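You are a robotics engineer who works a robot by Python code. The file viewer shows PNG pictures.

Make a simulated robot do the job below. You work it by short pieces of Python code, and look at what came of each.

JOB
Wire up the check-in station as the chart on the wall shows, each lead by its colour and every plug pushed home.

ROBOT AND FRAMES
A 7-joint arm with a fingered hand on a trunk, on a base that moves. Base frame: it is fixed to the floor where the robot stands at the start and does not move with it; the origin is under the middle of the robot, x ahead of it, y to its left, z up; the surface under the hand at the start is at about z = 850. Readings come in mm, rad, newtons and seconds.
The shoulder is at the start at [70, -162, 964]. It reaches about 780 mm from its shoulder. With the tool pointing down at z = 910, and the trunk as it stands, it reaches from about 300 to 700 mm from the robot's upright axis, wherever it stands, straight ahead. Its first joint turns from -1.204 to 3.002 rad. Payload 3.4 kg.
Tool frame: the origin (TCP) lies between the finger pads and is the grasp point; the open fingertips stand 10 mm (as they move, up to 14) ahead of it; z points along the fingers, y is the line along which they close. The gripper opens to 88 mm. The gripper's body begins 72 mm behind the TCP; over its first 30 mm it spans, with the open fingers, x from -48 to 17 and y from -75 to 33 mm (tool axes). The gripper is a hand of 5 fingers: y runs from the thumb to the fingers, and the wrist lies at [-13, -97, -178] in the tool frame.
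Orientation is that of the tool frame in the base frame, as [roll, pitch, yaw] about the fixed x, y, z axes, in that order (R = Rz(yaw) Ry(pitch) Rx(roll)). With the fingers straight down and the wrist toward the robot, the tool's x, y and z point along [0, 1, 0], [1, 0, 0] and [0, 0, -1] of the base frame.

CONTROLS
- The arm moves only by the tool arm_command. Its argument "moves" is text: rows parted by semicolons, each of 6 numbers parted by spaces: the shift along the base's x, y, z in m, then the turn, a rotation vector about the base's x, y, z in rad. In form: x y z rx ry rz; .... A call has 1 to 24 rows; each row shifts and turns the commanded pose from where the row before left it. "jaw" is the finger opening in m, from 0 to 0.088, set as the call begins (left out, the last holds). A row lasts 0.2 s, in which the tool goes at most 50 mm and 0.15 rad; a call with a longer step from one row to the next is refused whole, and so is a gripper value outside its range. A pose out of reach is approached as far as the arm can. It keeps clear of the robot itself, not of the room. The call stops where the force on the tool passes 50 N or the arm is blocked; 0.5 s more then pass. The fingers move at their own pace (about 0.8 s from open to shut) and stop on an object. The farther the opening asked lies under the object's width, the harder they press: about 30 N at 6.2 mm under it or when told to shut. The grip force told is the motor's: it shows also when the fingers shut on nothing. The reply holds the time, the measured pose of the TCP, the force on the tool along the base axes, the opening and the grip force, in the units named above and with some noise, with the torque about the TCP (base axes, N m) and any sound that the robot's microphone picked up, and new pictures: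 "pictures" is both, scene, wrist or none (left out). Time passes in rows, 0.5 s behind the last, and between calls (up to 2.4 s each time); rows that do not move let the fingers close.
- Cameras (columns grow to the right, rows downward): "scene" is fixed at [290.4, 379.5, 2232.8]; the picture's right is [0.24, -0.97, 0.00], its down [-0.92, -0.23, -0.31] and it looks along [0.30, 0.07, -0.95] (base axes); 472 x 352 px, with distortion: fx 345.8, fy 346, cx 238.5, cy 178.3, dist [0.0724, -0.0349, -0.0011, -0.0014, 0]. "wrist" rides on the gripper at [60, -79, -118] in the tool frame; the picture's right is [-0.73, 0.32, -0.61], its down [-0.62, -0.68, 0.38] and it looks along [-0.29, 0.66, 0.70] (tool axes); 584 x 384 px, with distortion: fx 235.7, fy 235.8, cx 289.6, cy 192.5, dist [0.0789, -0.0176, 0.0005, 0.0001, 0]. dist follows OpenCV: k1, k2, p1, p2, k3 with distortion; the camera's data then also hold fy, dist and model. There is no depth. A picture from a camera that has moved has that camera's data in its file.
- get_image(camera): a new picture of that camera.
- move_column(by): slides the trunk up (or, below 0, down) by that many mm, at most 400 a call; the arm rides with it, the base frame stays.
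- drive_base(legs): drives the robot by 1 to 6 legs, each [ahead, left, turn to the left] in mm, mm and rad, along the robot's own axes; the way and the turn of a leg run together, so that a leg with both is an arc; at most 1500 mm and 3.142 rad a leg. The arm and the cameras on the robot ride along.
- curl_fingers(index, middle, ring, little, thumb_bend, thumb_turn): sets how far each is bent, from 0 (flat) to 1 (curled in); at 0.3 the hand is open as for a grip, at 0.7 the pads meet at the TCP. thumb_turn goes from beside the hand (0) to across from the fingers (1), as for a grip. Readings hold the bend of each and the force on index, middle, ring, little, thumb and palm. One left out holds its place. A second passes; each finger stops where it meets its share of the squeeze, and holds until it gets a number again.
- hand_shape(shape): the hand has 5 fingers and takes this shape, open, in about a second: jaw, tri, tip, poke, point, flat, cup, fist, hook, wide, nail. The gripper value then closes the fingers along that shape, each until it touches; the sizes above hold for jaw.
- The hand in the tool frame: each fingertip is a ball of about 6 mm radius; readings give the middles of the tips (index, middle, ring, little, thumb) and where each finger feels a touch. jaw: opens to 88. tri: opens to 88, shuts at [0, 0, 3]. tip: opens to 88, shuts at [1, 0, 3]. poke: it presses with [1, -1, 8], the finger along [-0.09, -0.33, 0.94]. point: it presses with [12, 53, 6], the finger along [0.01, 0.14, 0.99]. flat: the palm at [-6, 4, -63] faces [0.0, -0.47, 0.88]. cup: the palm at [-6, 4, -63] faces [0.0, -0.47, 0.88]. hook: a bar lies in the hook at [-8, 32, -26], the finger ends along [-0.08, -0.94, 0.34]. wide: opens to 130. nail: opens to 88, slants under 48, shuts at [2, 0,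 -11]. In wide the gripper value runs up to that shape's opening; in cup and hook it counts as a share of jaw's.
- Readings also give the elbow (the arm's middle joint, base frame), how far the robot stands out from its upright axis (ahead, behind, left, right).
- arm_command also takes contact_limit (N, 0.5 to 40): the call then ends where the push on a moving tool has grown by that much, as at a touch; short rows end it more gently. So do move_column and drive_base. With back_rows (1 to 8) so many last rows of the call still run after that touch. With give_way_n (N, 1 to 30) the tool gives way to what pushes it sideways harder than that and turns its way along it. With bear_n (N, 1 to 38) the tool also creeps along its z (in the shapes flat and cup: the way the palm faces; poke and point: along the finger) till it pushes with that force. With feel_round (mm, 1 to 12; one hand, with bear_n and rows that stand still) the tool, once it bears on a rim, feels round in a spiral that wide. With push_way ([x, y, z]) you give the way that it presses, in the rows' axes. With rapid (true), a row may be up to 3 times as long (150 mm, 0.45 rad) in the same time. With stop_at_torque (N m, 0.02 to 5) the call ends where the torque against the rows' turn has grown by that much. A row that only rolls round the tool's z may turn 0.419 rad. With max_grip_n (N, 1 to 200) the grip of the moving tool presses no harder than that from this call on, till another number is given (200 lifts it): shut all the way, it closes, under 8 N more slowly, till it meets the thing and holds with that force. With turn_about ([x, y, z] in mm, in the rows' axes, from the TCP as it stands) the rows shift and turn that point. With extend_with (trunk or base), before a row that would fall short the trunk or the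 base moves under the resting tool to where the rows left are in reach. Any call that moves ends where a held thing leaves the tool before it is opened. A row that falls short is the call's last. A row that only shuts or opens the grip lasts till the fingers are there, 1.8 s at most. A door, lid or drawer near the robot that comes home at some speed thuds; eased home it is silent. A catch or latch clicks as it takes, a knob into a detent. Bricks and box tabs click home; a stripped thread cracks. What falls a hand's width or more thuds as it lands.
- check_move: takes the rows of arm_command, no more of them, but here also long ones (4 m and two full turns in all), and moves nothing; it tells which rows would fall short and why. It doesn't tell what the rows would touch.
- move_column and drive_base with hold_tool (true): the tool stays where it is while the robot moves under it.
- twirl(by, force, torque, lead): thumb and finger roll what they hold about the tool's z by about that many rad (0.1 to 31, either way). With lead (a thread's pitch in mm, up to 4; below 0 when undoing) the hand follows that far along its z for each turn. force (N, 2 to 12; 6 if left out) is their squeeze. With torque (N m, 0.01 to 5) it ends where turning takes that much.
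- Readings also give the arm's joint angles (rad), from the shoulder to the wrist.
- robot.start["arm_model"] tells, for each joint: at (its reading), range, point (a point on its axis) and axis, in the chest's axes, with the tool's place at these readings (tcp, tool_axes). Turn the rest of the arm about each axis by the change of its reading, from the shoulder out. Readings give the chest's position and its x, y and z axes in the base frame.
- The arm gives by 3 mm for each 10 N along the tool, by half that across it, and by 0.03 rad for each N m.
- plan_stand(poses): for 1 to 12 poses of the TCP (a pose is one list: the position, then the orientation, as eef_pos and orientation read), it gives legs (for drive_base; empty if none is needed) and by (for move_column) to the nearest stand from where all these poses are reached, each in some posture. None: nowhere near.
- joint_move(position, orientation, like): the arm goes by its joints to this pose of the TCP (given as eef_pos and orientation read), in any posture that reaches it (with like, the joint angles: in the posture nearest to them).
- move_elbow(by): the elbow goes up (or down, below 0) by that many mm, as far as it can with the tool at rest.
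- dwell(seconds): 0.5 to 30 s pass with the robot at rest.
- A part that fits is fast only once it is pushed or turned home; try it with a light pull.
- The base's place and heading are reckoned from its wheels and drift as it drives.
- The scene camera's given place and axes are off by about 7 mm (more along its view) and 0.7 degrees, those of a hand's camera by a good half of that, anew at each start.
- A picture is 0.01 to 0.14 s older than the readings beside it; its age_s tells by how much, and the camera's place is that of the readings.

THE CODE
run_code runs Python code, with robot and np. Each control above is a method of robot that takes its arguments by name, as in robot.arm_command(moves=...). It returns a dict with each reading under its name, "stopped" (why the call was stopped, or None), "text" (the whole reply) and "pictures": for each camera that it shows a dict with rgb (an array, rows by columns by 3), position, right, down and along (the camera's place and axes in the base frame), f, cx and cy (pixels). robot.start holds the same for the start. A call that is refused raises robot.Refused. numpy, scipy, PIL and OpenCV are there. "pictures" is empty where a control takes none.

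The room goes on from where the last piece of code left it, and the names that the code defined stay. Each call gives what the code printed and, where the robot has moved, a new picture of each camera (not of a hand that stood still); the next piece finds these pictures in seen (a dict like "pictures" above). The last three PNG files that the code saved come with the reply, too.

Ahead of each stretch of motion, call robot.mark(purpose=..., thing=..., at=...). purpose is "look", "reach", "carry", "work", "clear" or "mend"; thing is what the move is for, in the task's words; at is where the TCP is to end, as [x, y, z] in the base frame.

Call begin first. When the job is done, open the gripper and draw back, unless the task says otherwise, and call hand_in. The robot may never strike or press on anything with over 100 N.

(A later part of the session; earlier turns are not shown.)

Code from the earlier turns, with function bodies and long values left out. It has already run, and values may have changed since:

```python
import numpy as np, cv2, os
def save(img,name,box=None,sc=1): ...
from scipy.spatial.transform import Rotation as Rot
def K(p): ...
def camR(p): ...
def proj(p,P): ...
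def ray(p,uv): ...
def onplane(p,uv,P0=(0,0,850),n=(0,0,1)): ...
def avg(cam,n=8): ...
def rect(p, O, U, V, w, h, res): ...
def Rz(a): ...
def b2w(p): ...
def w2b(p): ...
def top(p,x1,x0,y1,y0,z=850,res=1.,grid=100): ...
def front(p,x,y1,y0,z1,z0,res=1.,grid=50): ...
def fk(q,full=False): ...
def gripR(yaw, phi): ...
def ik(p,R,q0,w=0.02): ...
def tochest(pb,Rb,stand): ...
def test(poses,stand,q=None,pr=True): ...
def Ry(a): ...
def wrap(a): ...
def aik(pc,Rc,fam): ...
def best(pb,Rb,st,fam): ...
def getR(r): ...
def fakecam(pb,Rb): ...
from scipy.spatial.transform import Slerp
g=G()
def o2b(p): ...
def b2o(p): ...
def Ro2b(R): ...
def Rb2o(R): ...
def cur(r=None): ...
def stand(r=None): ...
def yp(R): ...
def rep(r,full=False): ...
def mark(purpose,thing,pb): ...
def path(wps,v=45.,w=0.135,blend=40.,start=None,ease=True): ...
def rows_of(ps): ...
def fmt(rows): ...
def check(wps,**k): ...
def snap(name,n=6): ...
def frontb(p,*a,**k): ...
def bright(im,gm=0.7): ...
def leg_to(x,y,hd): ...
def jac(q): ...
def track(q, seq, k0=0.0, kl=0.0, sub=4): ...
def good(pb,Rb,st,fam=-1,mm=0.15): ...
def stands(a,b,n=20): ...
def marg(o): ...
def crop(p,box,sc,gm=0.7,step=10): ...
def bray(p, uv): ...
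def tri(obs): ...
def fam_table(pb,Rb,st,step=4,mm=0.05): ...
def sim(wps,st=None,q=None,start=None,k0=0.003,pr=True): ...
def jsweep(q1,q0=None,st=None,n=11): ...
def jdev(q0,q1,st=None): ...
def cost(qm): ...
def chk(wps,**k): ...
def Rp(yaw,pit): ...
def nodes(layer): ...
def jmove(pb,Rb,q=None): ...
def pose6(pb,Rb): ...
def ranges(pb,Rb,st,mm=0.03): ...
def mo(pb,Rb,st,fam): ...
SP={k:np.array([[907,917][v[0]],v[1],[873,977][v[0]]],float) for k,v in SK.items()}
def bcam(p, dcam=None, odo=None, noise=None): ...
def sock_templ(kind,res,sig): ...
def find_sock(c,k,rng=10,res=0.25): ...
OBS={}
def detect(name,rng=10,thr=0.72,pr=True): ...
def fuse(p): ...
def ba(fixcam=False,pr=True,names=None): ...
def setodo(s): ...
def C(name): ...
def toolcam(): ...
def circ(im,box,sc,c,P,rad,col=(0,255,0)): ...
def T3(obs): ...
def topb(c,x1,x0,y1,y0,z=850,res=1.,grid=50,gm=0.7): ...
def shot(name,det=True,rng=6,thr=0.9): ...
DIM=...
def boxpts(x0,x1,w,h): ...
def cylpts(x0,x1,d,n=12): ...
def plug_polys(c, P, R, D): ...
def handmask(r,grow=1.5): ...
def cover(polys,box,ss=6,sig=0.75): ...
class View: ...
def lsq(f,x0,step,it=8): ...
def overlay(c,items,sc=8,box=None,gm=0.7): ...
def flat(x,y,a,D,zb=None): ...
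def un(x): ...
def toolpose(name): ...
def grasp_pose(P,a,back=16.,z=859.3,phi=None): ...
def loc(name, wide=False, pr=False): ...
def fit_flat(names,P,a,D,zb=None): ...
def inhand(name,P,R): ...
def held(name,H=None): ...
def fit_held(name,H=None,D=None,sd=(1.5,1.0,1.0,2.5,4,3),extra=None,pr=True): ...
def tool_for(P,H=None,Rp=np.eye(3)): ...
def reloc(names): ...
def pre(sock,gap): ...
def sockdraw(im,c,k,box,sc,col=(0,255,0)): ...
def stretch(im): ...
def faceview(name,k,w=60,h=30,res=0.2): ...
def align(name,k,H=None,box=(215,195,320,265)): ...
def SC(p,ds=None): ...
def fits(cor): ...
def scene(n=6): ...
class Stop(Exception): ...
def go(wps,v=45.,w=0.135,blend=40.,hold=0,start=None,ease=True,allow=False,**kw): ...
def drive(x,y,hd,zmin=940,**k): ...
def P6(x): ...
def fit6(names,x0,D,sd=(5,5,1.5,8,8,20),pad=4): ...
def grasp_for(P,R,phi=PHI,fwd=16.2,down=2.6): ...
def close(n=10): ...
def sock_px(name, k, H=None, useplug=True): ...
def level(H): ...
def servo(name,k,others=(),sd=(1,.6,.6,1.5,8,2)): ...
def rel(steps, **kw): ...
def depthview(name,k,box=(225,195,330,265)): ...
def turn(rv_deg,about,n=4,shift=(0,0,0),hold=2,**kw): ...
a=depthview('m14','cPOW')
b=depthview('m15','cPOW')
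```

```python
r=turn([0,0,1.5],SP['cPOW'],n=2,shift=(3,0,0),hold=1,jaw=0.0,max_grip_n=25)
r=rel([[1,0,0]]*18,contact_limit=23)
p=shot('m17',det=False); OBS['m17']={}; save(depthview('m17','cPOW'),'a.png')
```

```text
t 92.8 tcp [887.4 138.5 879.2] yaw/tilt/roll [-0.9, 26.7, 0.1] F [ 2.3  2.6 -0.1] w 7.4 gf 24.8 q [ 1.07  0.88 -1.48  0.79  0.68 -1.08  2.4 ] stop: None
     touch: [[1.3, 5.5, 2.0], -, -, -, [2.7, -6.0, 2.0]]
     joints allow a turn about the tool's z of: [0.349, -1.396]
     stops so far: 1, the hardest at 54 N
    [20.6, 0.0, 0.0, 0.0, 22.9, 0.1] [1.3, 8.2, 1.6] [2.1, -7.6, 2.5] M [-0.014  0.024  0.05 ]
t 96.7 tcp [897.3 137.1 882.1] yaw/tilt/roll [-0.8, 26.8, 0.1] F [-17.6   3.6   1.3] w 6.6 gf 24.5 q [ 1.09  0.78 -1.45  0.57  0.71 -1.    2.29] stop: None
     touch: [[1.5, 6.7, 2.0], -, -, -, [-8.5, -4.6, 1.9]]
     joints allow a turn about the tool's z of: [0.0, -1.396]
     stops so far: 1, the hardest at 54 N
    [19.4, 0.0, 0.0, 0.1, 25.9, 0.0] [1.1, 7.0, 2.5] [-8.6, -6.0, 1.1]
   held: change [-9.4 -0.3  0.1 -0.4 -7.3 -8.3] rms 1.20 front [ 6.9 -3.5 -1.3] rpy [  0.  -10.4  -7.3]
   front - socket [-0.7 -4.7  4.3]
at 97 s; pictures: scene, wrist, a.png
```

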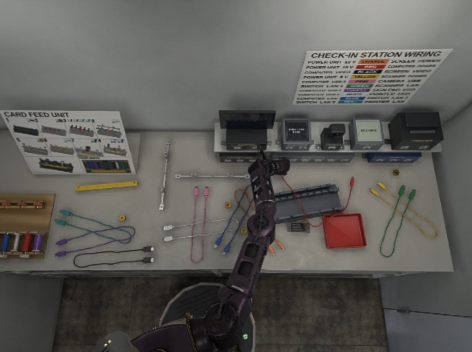

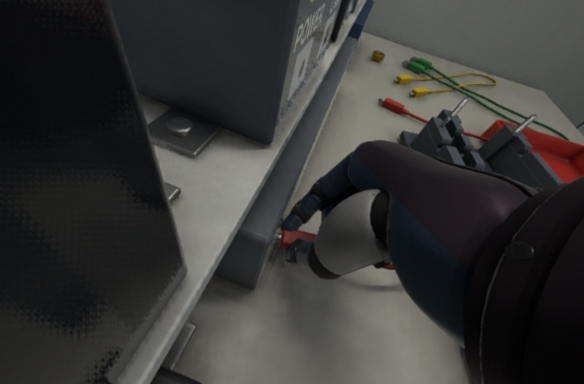

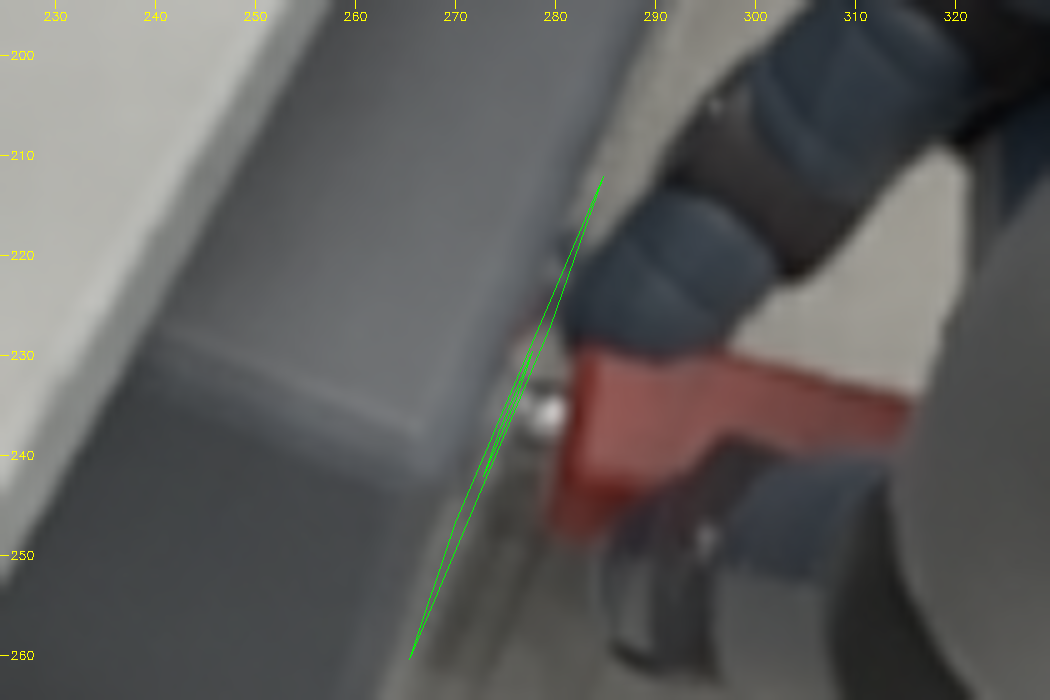

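```python
mark('clear','red lead, first plug',[850,139,905])
r=rel([[-3,0,0]]*4+[[0,0,0]],max_grip_n=10)
r=rep(robot.arm_command(moves='0 0 0 0 0 0',jaw=0.026)); print(r['fingertips'])
p=shot('m18',det=False); OBS['m18']={}; a=crop(p,(225,195,330,265),10)
p1,R1=cur()
r=go([(p1+[-6,0,14],R1),([845,139,905],gripR(10,33))],v=15,blend=10)
p=shot('m19',rng=6,thr=0.88); loc('m19',pr=True); c=C('m19'); uv=proj(c,SP['cPOW'])[0].astype(int); box=(uv[0]-30,uv[1]-30,uv[0]+75,uv[1]+40); b=crop(c,box,10); sockdraw(b,c,'cPOW',box,10); save(np.vstack([a,b]),'a.png')
```

```text
t 98.1 tcp [893.3 138.5 880.9] yaw/tilt/roll [-0.3, 27.0, -0.1] F [-0.7  1.3  0.1] w 7.4 gf 10.0 q [ 1.07  0.85 -1.46  0.72  0.68 -1.05  2.36] stop: None
     touch: [[0.9, 6.1, 3.5], -, -, -, [-2.9, -5.2, 1.8]]
     joints allow a turn about the tool's z of: [0.175, -1.396]
     stops so far: 1, the hardest at 54 N
    [9.7, 0.0, 0.1, 0.0, 11.2, 0.0] [1.3, 9.2, 3.0] [-3.3, -8.9, 2.2]
t 100.1 tcp [891.2 137.6 878.7] yaw/tilt/roll [-0.5, 27.0, -0.0] F [-0.1 -1.3 -0.6] w 28.0 gf 0.0 q [ 1.07  0.85 -1.46  0.72  0.68 -1.05  2.37] stop: None
     mean force: [-0.42, 0.27, 0.0]
     joints allow a turn about the tool's z of: [0.175, -1.396]
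     stops so far: 1, the hardest at 54 N
[[0.4, 18.8, 3.0], [-7.1, -3.7, -40.1], [-21.1, -5.8, -46.1], [-30.5, -7.0, -51.4], [0.2, -19.5, 2.3]]
t 101.9 tcp [844.5 139.2 907.3] yaw/tilt/roll [10.0, 32.9, -0.1] F [ 0.3 -0.2  0.7] w 28.0 gf 0.1 q [ 1.01  1.21 -1.47  1.37  0.51 -1.08  2.58] stop: None
     joints allow a turn about the tool's z of: [1.396, -1.396]
     stops so far: 1, the hardest at 54 N
m19  cPOW(-1.0,-2.2|0.68) cVID(-1.8,-2.8|0.89) USB1(-1.8,-2.8|0.89) USB2(-2.2,-2.5|0.83) USB3(-2.2,-2.2|0.79) cLAN(-2.5,-2.2|0.74) scPOW(-1.2,-1.8|0.97) scLAN(-1.8,-1.8|0.97) cam(-2.0,-1.8|0.97)
   loc m19 [0.7 0.5 1. ] [0.05 0.04 0.01] rms 0.47
at 102 s; pictures: scene, wrist, a.png
```

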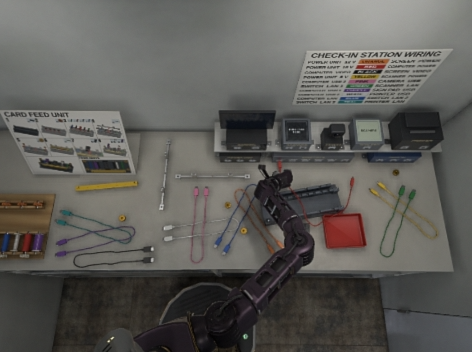

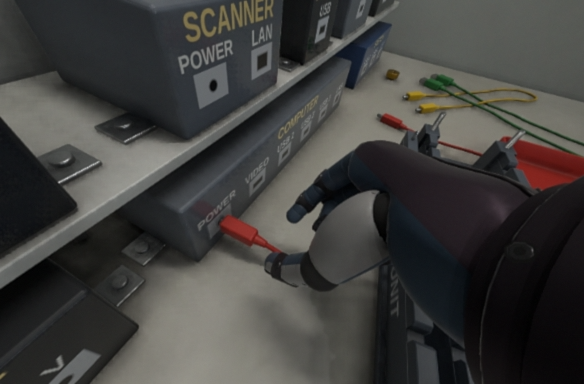

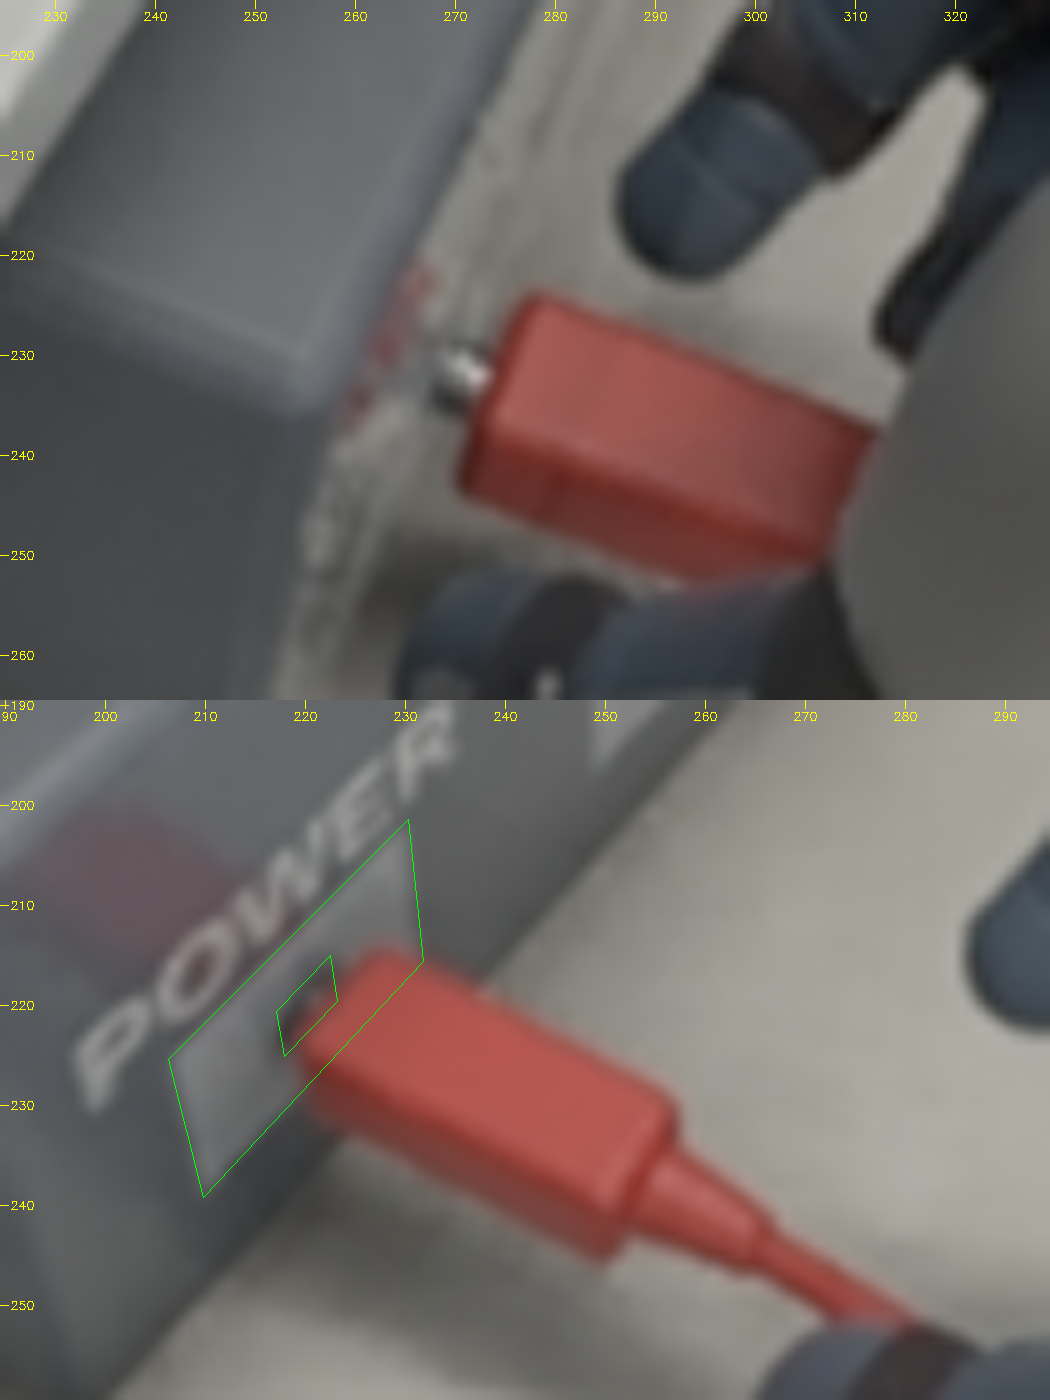

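```python
D3=dict(DIM['p'],tl=3.5,L=29)
x,e=fit6(['m19'],[901,138.6,875.6,0,0,0],D3,sd=(3,.5,.5,5,8,8)); print('m19',(x[:3]-SP['cPOW']).round(1),x[3:].round(1),e)
xs=[x]
# use the computer's upper front edge as the reference in the close pictures
def edge_off(name,ys=(150,160),z=None):
    c=C(name); prof=[]
    xs_=np.arange(896,916,0.1)
    uv=np.array([proj(c,np.c_[xs_,np.full(len(xs_),y),np.full(len(xs_),850.5)]) for y in np.linspace(60,100,9)]).astype(np.float32)
    I=cv2.remap(c['rgb'].mean(2).astype(np.float32),uv[...,0],uv[...,1],cv2.INTER_CUBIC).mean(0); return xs_,I
for n in('m11','m14','m15','m16','m18'):
    x,e=fit6([n],[901,138.6,875.6,0,0,0],D3,sd=(3,.7,.7,5,4,6)); print(n,(x[:3]-SP['cPOW']).round(1),x[3:].round(1),round(e,2)); xs.append(x)
ims=[]
for n in('m11','m15','m16','m18'):
    ims.append(topb(C(n),925,885,170,110,z=875.6,res=0.1,grid=10))
save(np.vstack([np.hstack(ims[:2]),np.hstack(ims[2:])]),'a.png')
save(np.hstack([overlay(C('m19'),[P6(xs[0])+(D3,)]),overlay(C('m18'),[P6(xs[-1])+(D3,)])]),'b.png')
```

```text
m19 [-3.8 -0.2 -0.2] [-2.8  0.4  1.2] 0.6438593680058832
m11 [-5.  -1.1  0.6] [1.2 1.1 3. ] 0.81
m14 [-4.4  0.8 -0.5] [ 1.6  1.2 -0.6] 0.78
m15 [-4.7  0.5 -0.5] [ 2.3 -0.4 -2.3] 0.72
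m16 [-4.2  0.9 -0.6] [ 3.8 -1.2 -2.4] 0.68
m18 [-4.5  1.  -0.8] [-0.7 -2.4  2.7] 0.75
at 102 s; pictures: a.png, b.png
```

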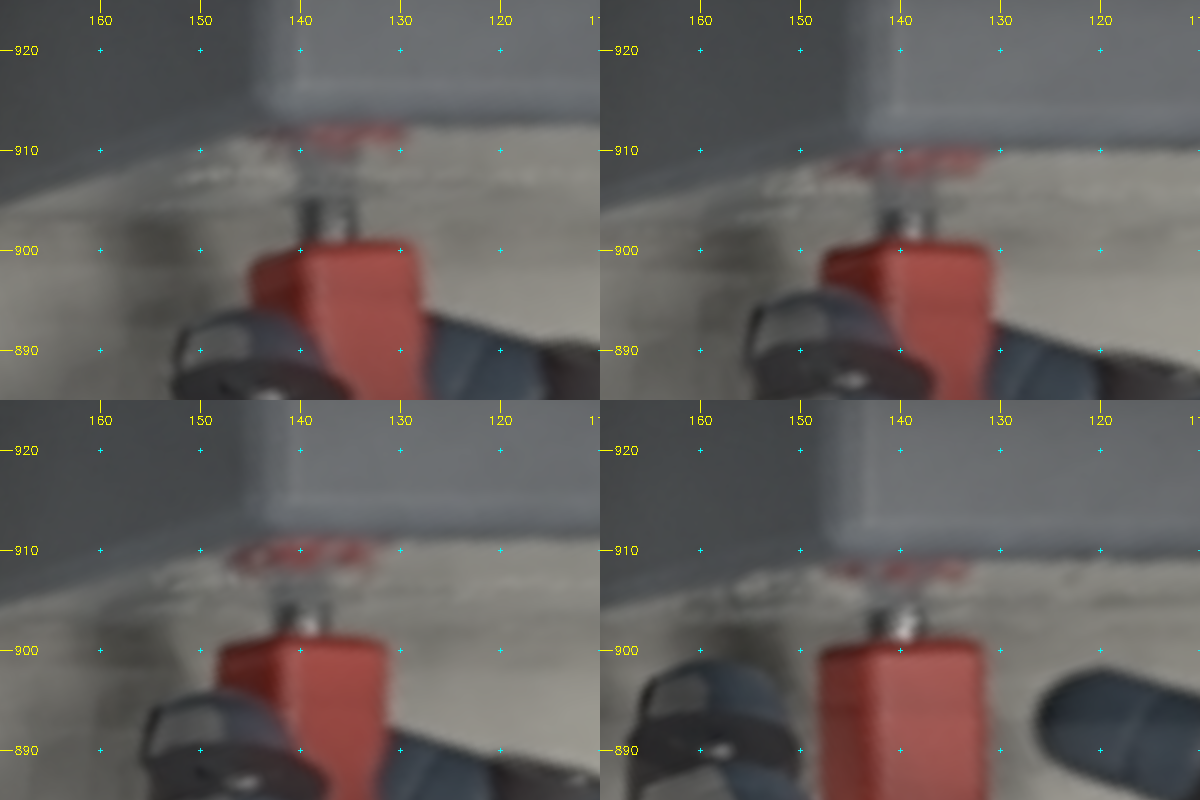

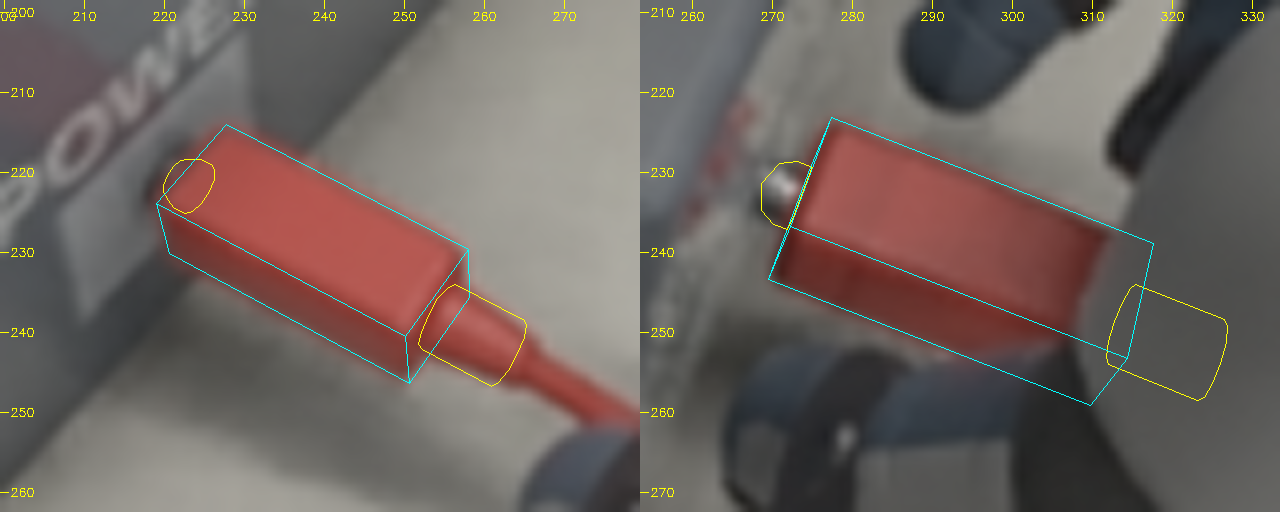

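```python
def hand_spheres(op=26):
    y=op/2+6
    S=[(0.5,y,3,6),(2,y+3,-10,7),(4.5,20+y*0.45,-27,8),(7,24,-46,9),(9,17,-64,11),(-8,6,-20,7),(-7.5,30,-22,8),(-8,18,-64,10),(-22,3,-26,7),(-23,26,-26,8),(-24,16,-66,10),(-34,1,-34,7),(-37,20,-36,7.5),(-38,17,-53,8),(-39,14,-68,9.5),(-30.6,-6.6,-52,6),
       (-.5,-y,2.5,7),(-1,-y-4,-12,8),(-1,-24-y*.4,-39,12),(-3,-28,-65,15),(-5,-25,-85,18),(-33,-5,-85,15),(-33,-30,-100,18),(0,-5,-85,17),(-13,-55,-122,35),(-13,-76,-150,40),(-13,-97,-178,50),(63,-87,-126,20),(35,-82,-132,10)]
    return np.array(S,float)
def Box(x0,x1,y0,y1,z1,z0=800): return (np.array([(x0+x1)/2,(y0+y1)/2,(z0+z1)/2]),np.array([x1-x0,y1-y0,z1-z0])/2,np.eye(3))
def RBox(cx,cy,a,x0,x1,y0,y1,z1): c,h,_=Box(x0,x1,y0,y1,z1); R=Rz(np.radians(a)); return (R@c+[cx,cy,0],h,R)
OBST={'PU':Box(905,1040,222,385,916),'comp':Box(905,1040,-158,166,916),'switch':Box(905,1040,-420,-238,916),'shelf':Box(909,1050,-480,395,949,938),'upper':Box(921,1040,-445,362,1013,949),'printer':Box(921,1040,-445,-296,1062,949),'camhead':Box(935,985,-85,-25,1090,1010),'monitor':Box(960,1000,175,385,1200,1020),'wall':Box(1050,1200,-700,1500,2500),'rwall':Box(-500,1200,-800,-545,2500),
 'tray':RBox(617,-108,3,-68,68,-78,78,870),'heatsink':Box(605,650,25,115,876),'rail':Box(832,856,258,578,864),'rail2':Box(695,1010,608,632,864),'board':Box(510,765,1050,1360,905),'sign':Box(850,1040,735,1200,1080)}
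def set_frame(cx,cy,a):
    for k,b in{'f_rear':(28,58,-160,160,903),'f_front':(-52,-40,-160,160,902),'f_plate':(-57,57,-160,160,860),'f_pinRR':(31,39,-150,-142,919),'f_pinRL':(31,39,142,150,919),'f_pinFR':(-48,-40,-150,-142,919),'f_pinFL':(-48,-40,142,150,919)}.items(): OBST[k]=RBox(cx,cy,a,*b)
def clear(pb,Rb,op=26,bench=True):
    S=hand_spheres(op); P=S[:,:3]@Rb.T+pb; out={}
    for k,(c,h,R) in OBST.items():
        d=np.abs((P-c)@R)-h; d=np.linalg.norm(np.maximum(d,0),axis=1)+np.minimum(d.max(1),0)-S[:,3]; out[k]=(d.min(),d.argmin())
    return out
def sweep(wps,start=None,op=26,shift=None,lim=12,**k):
    worst={}
    for p_,R_ in path(wps,v=8,w=.03,start=start,ease=False,**k):
        for a,(d,i) in clear(p_,R_.as_matrix(),op).items():
            if a not in worst or d<worst[a][0]: worst[a]=(d,i,p_)
    print('   clearance:',{a:(round(float(d)),int(i),p_.round().tolist()) for a,(d,i,p_) in worst.items() if d<lim} or 'all over %d'%lim)
    return min(v[0] for v in worst.values())
set_frame(722,52,11)
sc=scene(); im=topb(sc,960,450,400,-520,z=855,res=0.6,grid=50,gm=0.9)
c_,h_,R_=OBST['f_plate']; q=(np.array([[1,1,0],[1,-1,0],[-1,-1,0],[-1,1,0]])*h_)@R_.T+c_
cv2.polylines(im,[np.c_[(400-q[:,1])/0.6,(960-q[:,0])/0.6].astype(np.int32)],True,(0,255,0),1); save(im,'a.png')
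x,e=fit_flat(['m19','m9'],[842,-165],-20,DIM['p']); print(x,e); RED2=x
G=grasp_pose([x[0],x[1],0],x[2],16,862,35)
st=stand(); print(np.round(st)); w1_=[([810,150,975],gripR(0,35))]; q,_,_=sim(w1_); sweep(w1_)
for y0 in(200,240):
    s0_=(np.array([810,150-st[1]+y0,975.]),gripR(0,35)); w2=[(G[0]+[-18,5,32],G[1]),G]; sim(w2,(180,y0,20,st[3]),q,s0_); sweep(w2,s0_)
```

```text
[ 833.76132783 -162.01747243  -11.01427543] 0.8145828030516674
[ 180.  477.   20. 1239.]
   [810 150 975] err 0.1 marg 0.00 [ 1.1   1.31 -1.43  1.65  0.55 -1.41  2.69] elbow [ 490.  108. 1195.] low 1168.0
   clearance: all over 12
   [ 800. -154.  894.] err 0.0 marg 0.00 [ 0.97  1.18 -1.48  1.42  0.54 -1.36  2.91] elbow [ 506. -146. 1161.] low 1161.0
   [ 818. -159.  862.] err 0.0 marg 0.05 [ 0.93  1.08 -1.47  1.21  0.53 -1.25  2.88] elbow [ 519. -124. 1139.] low 1139.0
   clearance: {'f_rear': (12, 19, [818.0, -159.0, 862.0])}
   [ 800. -154.  894.] err 0.0 marg 0.00 [ 0.95  1.23 -1.49  1.35  0.55 -1.25  2.86] elbow [ 497. -116. 1166.] low 1166.0
   [ 818. -159.  862.] err 0.0 marg 0.14 [ 0.91  1.12 -1.47  1.13  0.55 -1.14  2.83] elbow [ 512.  -93. 1143.] low 1143.0
   clearance: {'f_rear': (12, 19, [818.0, -159.0, 862.0])}
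at 102 s; pictures: a.png
```

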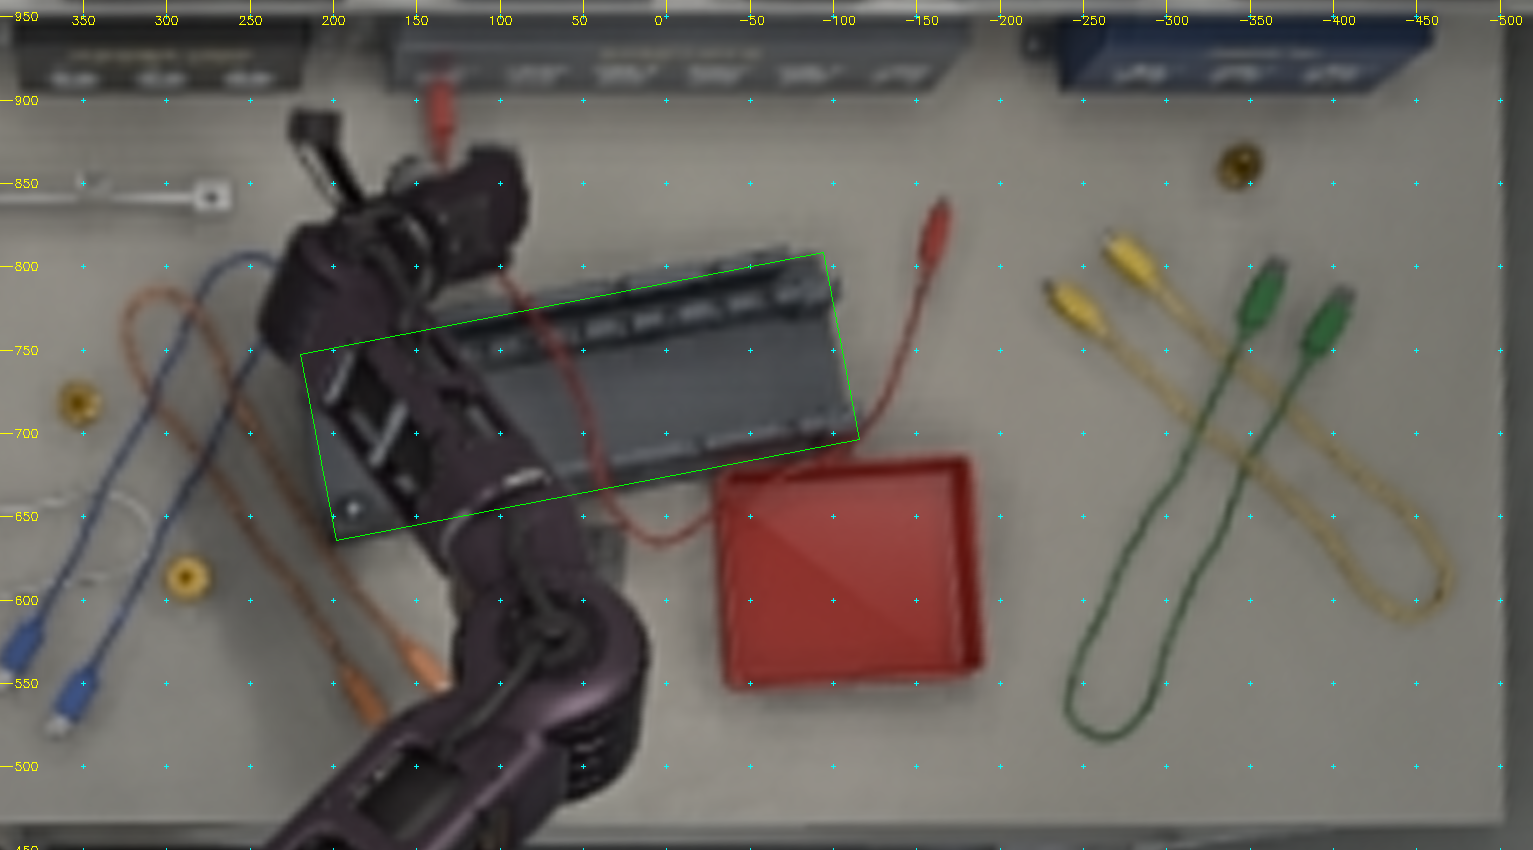

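```python
PHI=35
def column(by,**k):
    r=rep(robot.move_column(by=by,**k))
    if r['stopped'] or 'out of reach' in r['text']: raise Stop('column ended early')
    return r
def above(G,back=20,up=28):
    d=G[1]@np.array([np.sin(np.radians(PHI))*0+np.cos(np.radians(PHI)),0,np.sin(np.radians(PHI))]); d[2]=0; d/=np.linalg.norm(d)
    return (G[0]-back*d+[0,0,up],G[1])
G=grasp_pose([834,-162,0],-13,16,862,PHI)
mark('reach','red lead, second plug',G[0])
r=column(55)
r=drive(140,240,20)
wps=[(above(G)[0]+[0,-3,55],G[1]),above(G)]; print(chk(wps+[G])); sim(wps+[G]); 
if sweep(wps)>8:
    r=go(wps,v=30)
    p=shot('r2a',rng=8); reloc(['r2a'])
    x,e=fit_flat(['r2a'],[834,-162],-13,DIM['p']); print(x,e); RED2=x
    save(overlay(C('r2a'),[flat(*x,DIM['p'])+(DIM['p'],)],sc=10),'a.png')
```

```text
t 103.1 tcp [846.  141.1 962. ] yaw/tilt/roll [10.0, 32.8, -0.0] F [0.3 0.3 0.2] w 28.0 gf 0.1 q [ 1.04  1.21 -1.5   1.37  0.52 -1.08  2.59] stop: None
     stops so far: 1, the hardest at 54 N
t 105.3 tcp [807.3 -94.7 962.1] yaw/tilt/roll [10.0, 32.8, 0.1] F [-0.4  0.   0.3] w 28.0 gf 0.1 q [ 1.04  1.22 -1.5   1.37  0.52 -1.08  2.58] stop: None
     stops so far: 1, the hardest at 54 N
   stand [ 138.5  241.4   20.1 1290.5]
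every row is in reach
   [ 799. -157.  945.] err 0.0 marg 0.22 [ 1.    1.09 -1.47  1.07  0.6  -1.19  2.74] elbow [ 482.  -82. 1204.] low 1204.0
   [ 799. -154.  890.] err 0.0 marg 0.22 [ 0.91  0.96 -1.47  0.84  0.57 -1.06  2.78] elbow [ 491.  -52. 1170.] low 1170.0
   [ 818. -158.  862.] err 12.9 marg 0.00 [ 0.93  0.56 -1.39  0.03  0.69 -0.69  2.44] elbow [ 518.   59. 1129.] low 1129.0
   clearance: all over 12
t 107.1 tcp [ 797.5 -152.7  889.8] yaw/tilt/roll [-13.0, 35.0, -0.4] F [-0.3 -0.5  0.4] w 28.0 gf 0.0 q [ 0.9   0.98 -1.45  0.9   0.55 -1.09  2.8 ] stop: None
     joints allow a turn about the tool's z of: [0.698, -1.745]
     stops so far: 1, the hardest at 54 N
r2a  cLAN(2.0,-1.5|0.95) LAN1(0.5,-1.2|0.96) LAN2(-0.2,-1.2|0.95) LAN3(-0.5,-1.2|0.92) sign(1.2,-0.5|0.95)
   odo -0.18 [4.3 3.1 0. ] rms 0.48
[ 833.28195437 -163.77771863  -12.29634192] 0.5518125839623252
at 107 s; pictures: scene, wrist, a.png
```

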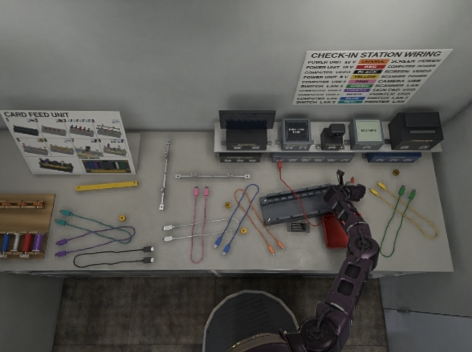

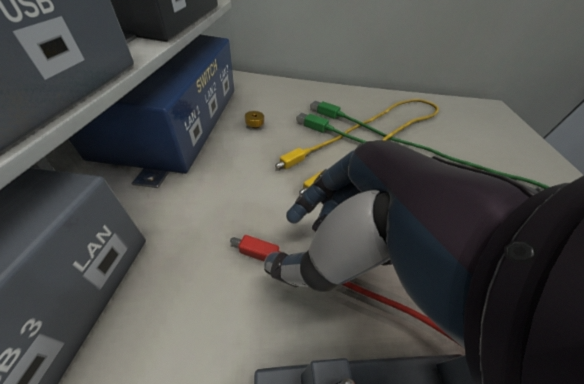

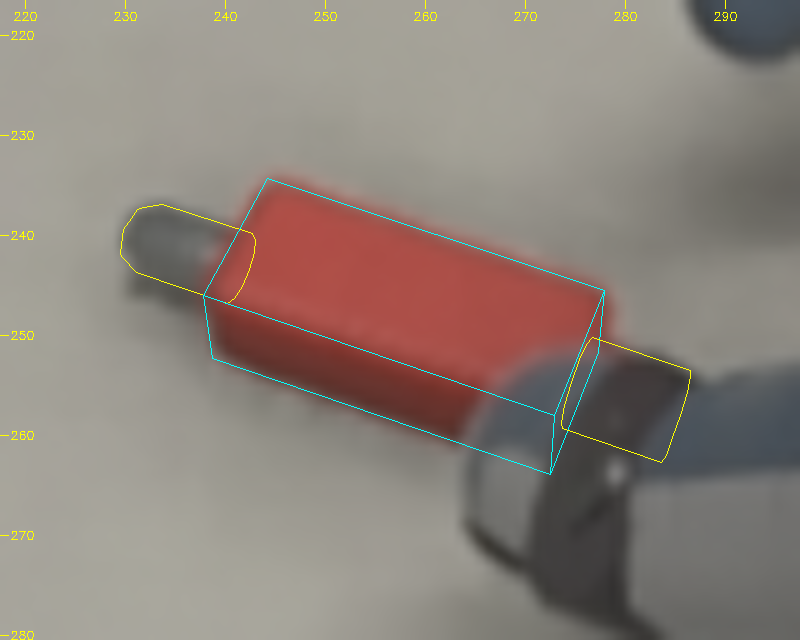

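```python
ZG=861.4
def pick(name,x,D,n=10,back=16.5,zg=None,jaw=None,phi=None):
    G=grasp_pose([x[0],x[1],0],x[2],back,zg or ZG,phi); t0=toolpose(name)
    kw={} if jaw is None else dict(jaw=jaw)
    r=go([(G[0]+[0,0,10]+(t0[0]-G[0])*[0.1,0.1,0],G[1]),G],v=13,blend=8,start=t0,hold=1,**kw)
    if max(r['finger forces'])>6: raise Stop('finger pressed on something')
    r=close(n); g.D=D; nm=name+'_g'; shot(nm,rng=5); loc(nm)
    # the plug still lies on the bench: fit it there, then allow a little lift
    H=inhand(nm,*flat(*x,D)); H=fit_held(nm,H,sd=(2,2.5,.4,2,2,4)); g.H=g.H0=level(H)
    return np.hstack([overlay(C(name),[flat(*x,D)+(D,)]),overlay(C(nm),[held(nm,H)+(D,)])])
save(pick('r2a',RED2,DIM['p']),'a.png')
```

```text
t 108.3 tcp [ 818.1 -160.   862.1] yaw/tilt/roll [-12.5, 35.1, 0.3] F [-0.1 -0.6 -0.8] w 28.0 gf 0.0 q [ 0.89  0.77 -1.42  0.45  0.6  -0.87  2.66] stop: None
     joints allow a turn about the tool's z of: [0.0, -1.396]
     stops so far: 1, the hardest at 54 N
t 110.1 tcp [ 817.9 -160.4  862.2] yaw/tilt/roll [-12.5, 35.2, 0.3] F [-0.1  0.1 -0.6] w 10.4 gf 9.7 q [ 0.89  0.77 -1.42  0.45  0.6  -0.87  2.66] stop: None
     mean force: [0.06, 0.04, -0.09]
     touch: [[0.8, 6.6, 3.1], -, -, -, [-0.3, -5.0, 2.5]]
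     joints allow a turn about the tool's z of: [0.0, -1.396]
     stops so far: 1, the hardest at 54 N
    [8.6, 0.1, 0.0, 0.0, 8.6, 0.1] [1.1, 10.2, 3.0] [-0.4, -9.0, 2.2]
r2a_g  cLAN(0.8,0.2|0.95) LAN1(1.5,0.2|0.95) LAN2(1.8,0.5|0.94) LAN3(2.0,0.2|0.88)
   held: change [-0.1 -1.1  0.  -0.5  1.4  2.1] rms 0.75 front [15.7 -0.2 -5.9] rpy [-0.7  1.6  2.4]
at 110 s; pictures: scene, wrist, a.png
```

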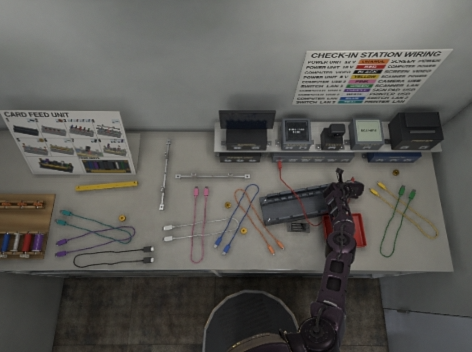

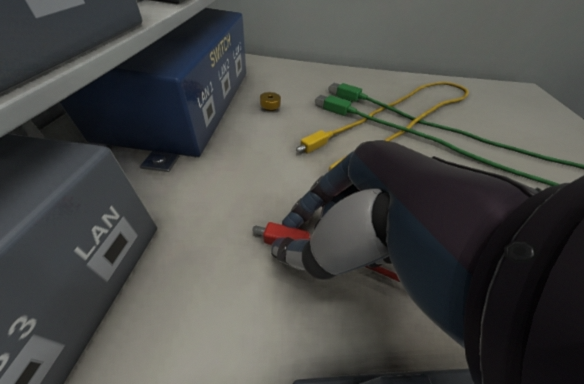

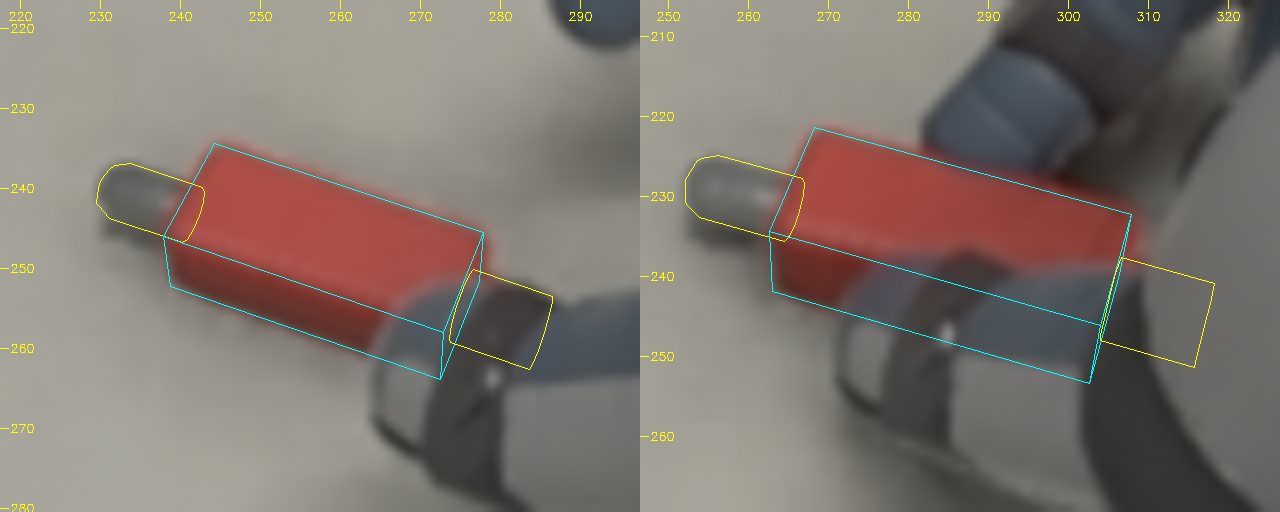

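```python
mark('carry','red lead, second plug, to POWER UNIT 19 V',[885,355,880])
p1,R1=cur(); wps=[(p1+[0,0,35],R1),([785,-135,1050],gripR(15,33))]
print(chk(wps)); sim(wps); sweep(wps)
r=go(wps,v=35)
p=shot('r2b',rng=6); g.H=fit_held('r2b',g.H0,sd=(1,.6,.6,1.5,8,2))
save(topb(scene(),960,450,500,-400,z=855,res=0.7,grid=50,gm=0.9),'a.png')
```

```text
every row is in reach
   [ 818. -160.  897.] err 0.0 marg 0.28 [ 0.93  0.9  -1.43  0.7   0.58 -1.    2.68] elbow [ 501.  -39. 1167.] low 1137.0
   [ 785 -135 1050] err 0.0 marg 0.32 [ 1.09  1.46 -1.37  1.56  0.64 -1.06  2.32] elbow [ 419. -154. 1267.] low 1167.0
   clearance: {'f_pinRR': (11, 24, [818.0, -160.0, 862.0])}
t 112.8 tcp [ 786.2 -134.  1048.7] yaw/tilt/roll [15.5, 33.0, -0.2] F [-0.2  0.7  0.3] w 10.4 gf 10.5 q [ 1.08  1.47 -1.38  1.58  0.63 -1.07  2.33] stop: None
     touch: [[0.6, 6.7, 3.2], -, -, -, [0.5, -4.9, 1.8]]
     joints allow a turn about the tool's z of: [1.571, -1.047]
     stops so far: 1, the hardest at 54 N
r2b  USB2(0.8,0.8|0.92) USB3(1.0,0.8|0.91) cLAN(1.2,1.0|0.91) LAN1(2.0,1.5|0.86) LAN2(1.8,1.8|0.79) LAN3(2.2,2.0|0.81) cam(1.0,0.2|0.98) sign(1.0,0.5|0.97) prUSB(2.0,0.8|0.97) prLAN(2.2,1.0|0.94)
   held: change [ 0.7  0.1 -0.   0.5 -4.4 -1.8] rms 0.79 front [16.4 -0.4 -4.9] rpy [ 0.5 -2.8  0.6]
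at 113 s; pictures: scene, wrist, a.png
```

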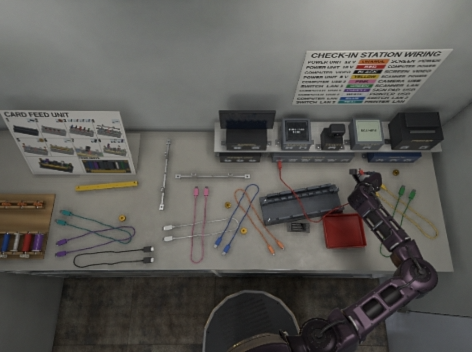

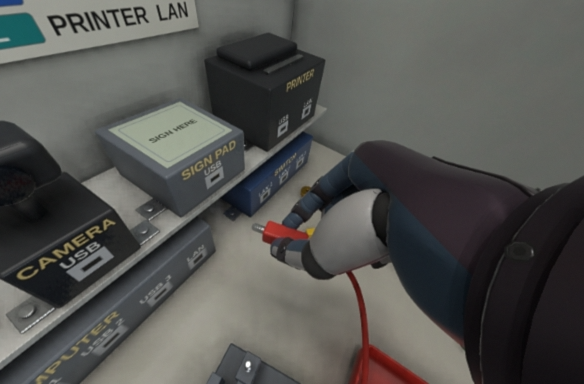

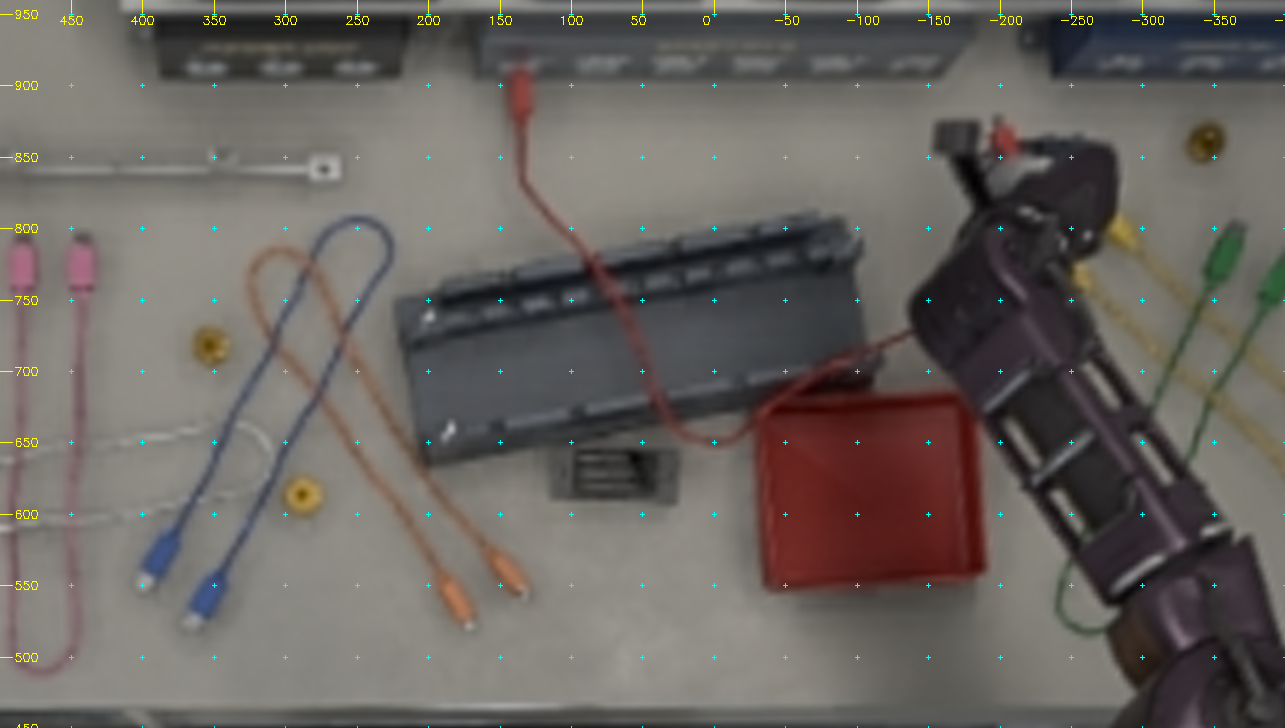

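```python
r=drive(178,700,20)
p=shot('r2c',rng=10); reloc(['r2c']); g.H=level(fit_held('r2c',g.H0,sd=(1,.6,.6,1.5,8,2)))
Tp=pre('PU19',7); print(Tp[0],yp(Tp[1]))
wps=[(Tp[0]+[-22,0,70],Tp[1]),(Tp[0]+[-10,0,3],Tp[1]),Tp]; print(chk(wps+[pre('PU19',-12)])); sim(wps+[pre('PU19',-12)]); sweep(wps+[pre('PU19',-10)],op=10,blend=20)
save(bright(p['rgb'],0.8),'b.png',None,2); save(topb(scene(),960,450,500,-400,z=855,res=0.7,grid=50,gm=0.9),'a.png')
```

```text
t 115.6 tcp [ 826.9  322.9 1049.4] yaw/tilt/roll [14.9, 32.9, -0.2] F [-1.3 -0.6 -0.3] w 9.9 gf 10.8 q [ 1.08  1.47 -1.38  1.57  0.63 -1.06  2.33] stop: None
     touch: [[0.8, 6.4, 4.0], -, -, -, [-0.2, -5.2, 1.5]]
     stops so far: 1, the hardest at 54 N
   stand [ 186.3  702.2   19.6 1291.4]
r2c  PU19(0.8,5.8|0.92) PU12(1.5,5.8|0.91) PU5(1.0,5.5|0.77) sPOW(-5.8,3.2|0.98) sVID(2.0,3.0|0.96) scPOW(3.0,2.8|0.96) scLAN(3.2,2.8|0.90) cam(4.2,2.5|0.84)
   odo -0.1 [3.  2.7 0. ] rms 6.96
   held: change [ 0.9  0.4 -0.2  0.9 -4.2 -0.9] rms 0.94 front [16.6  0.  -5.2] rpy [ 0.9 -2.6  1.5]
[871.90938623 355.48668539 881.54872821] (np.float64(-1.5), np.float64(32.4), np.float64(-0.1))
every row is in reach
   [850. 355. 952.] err 0.0 marg 0.21 [ 1.    1.11 -1.43  1.23  0.55 -1.2   2.64] elbow [ 524.  373. 1207.] low 1207.0
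   [862. 355. 885.] err 0.0 marg 0.21 [ 0.92  0.92 -1.45  0.89  0.52 -1.01  2.66] elbow [ 540.  416. 1167.] low 1167.0
   [872. 355. 882.] err 0.0 marg 0.34 [ 0.93  0.87 -1.44  0.78  0.54 -0.97  2.61] elbow [ 546.  430. 1162.] low 1162.0
   [891. 355. 882.] err 0.0 marg 0.39 [ 0.96  0.75 -1.43  0.53  0.58 -0.87  2.49] elbow [ 559.  465. 1154.] low 1154.0
   clearance: {'PU': (8, 16, [889.0, 355.0, 882.0])}
at 117 s; pictures: scene, wrist, b.png, a.png
```

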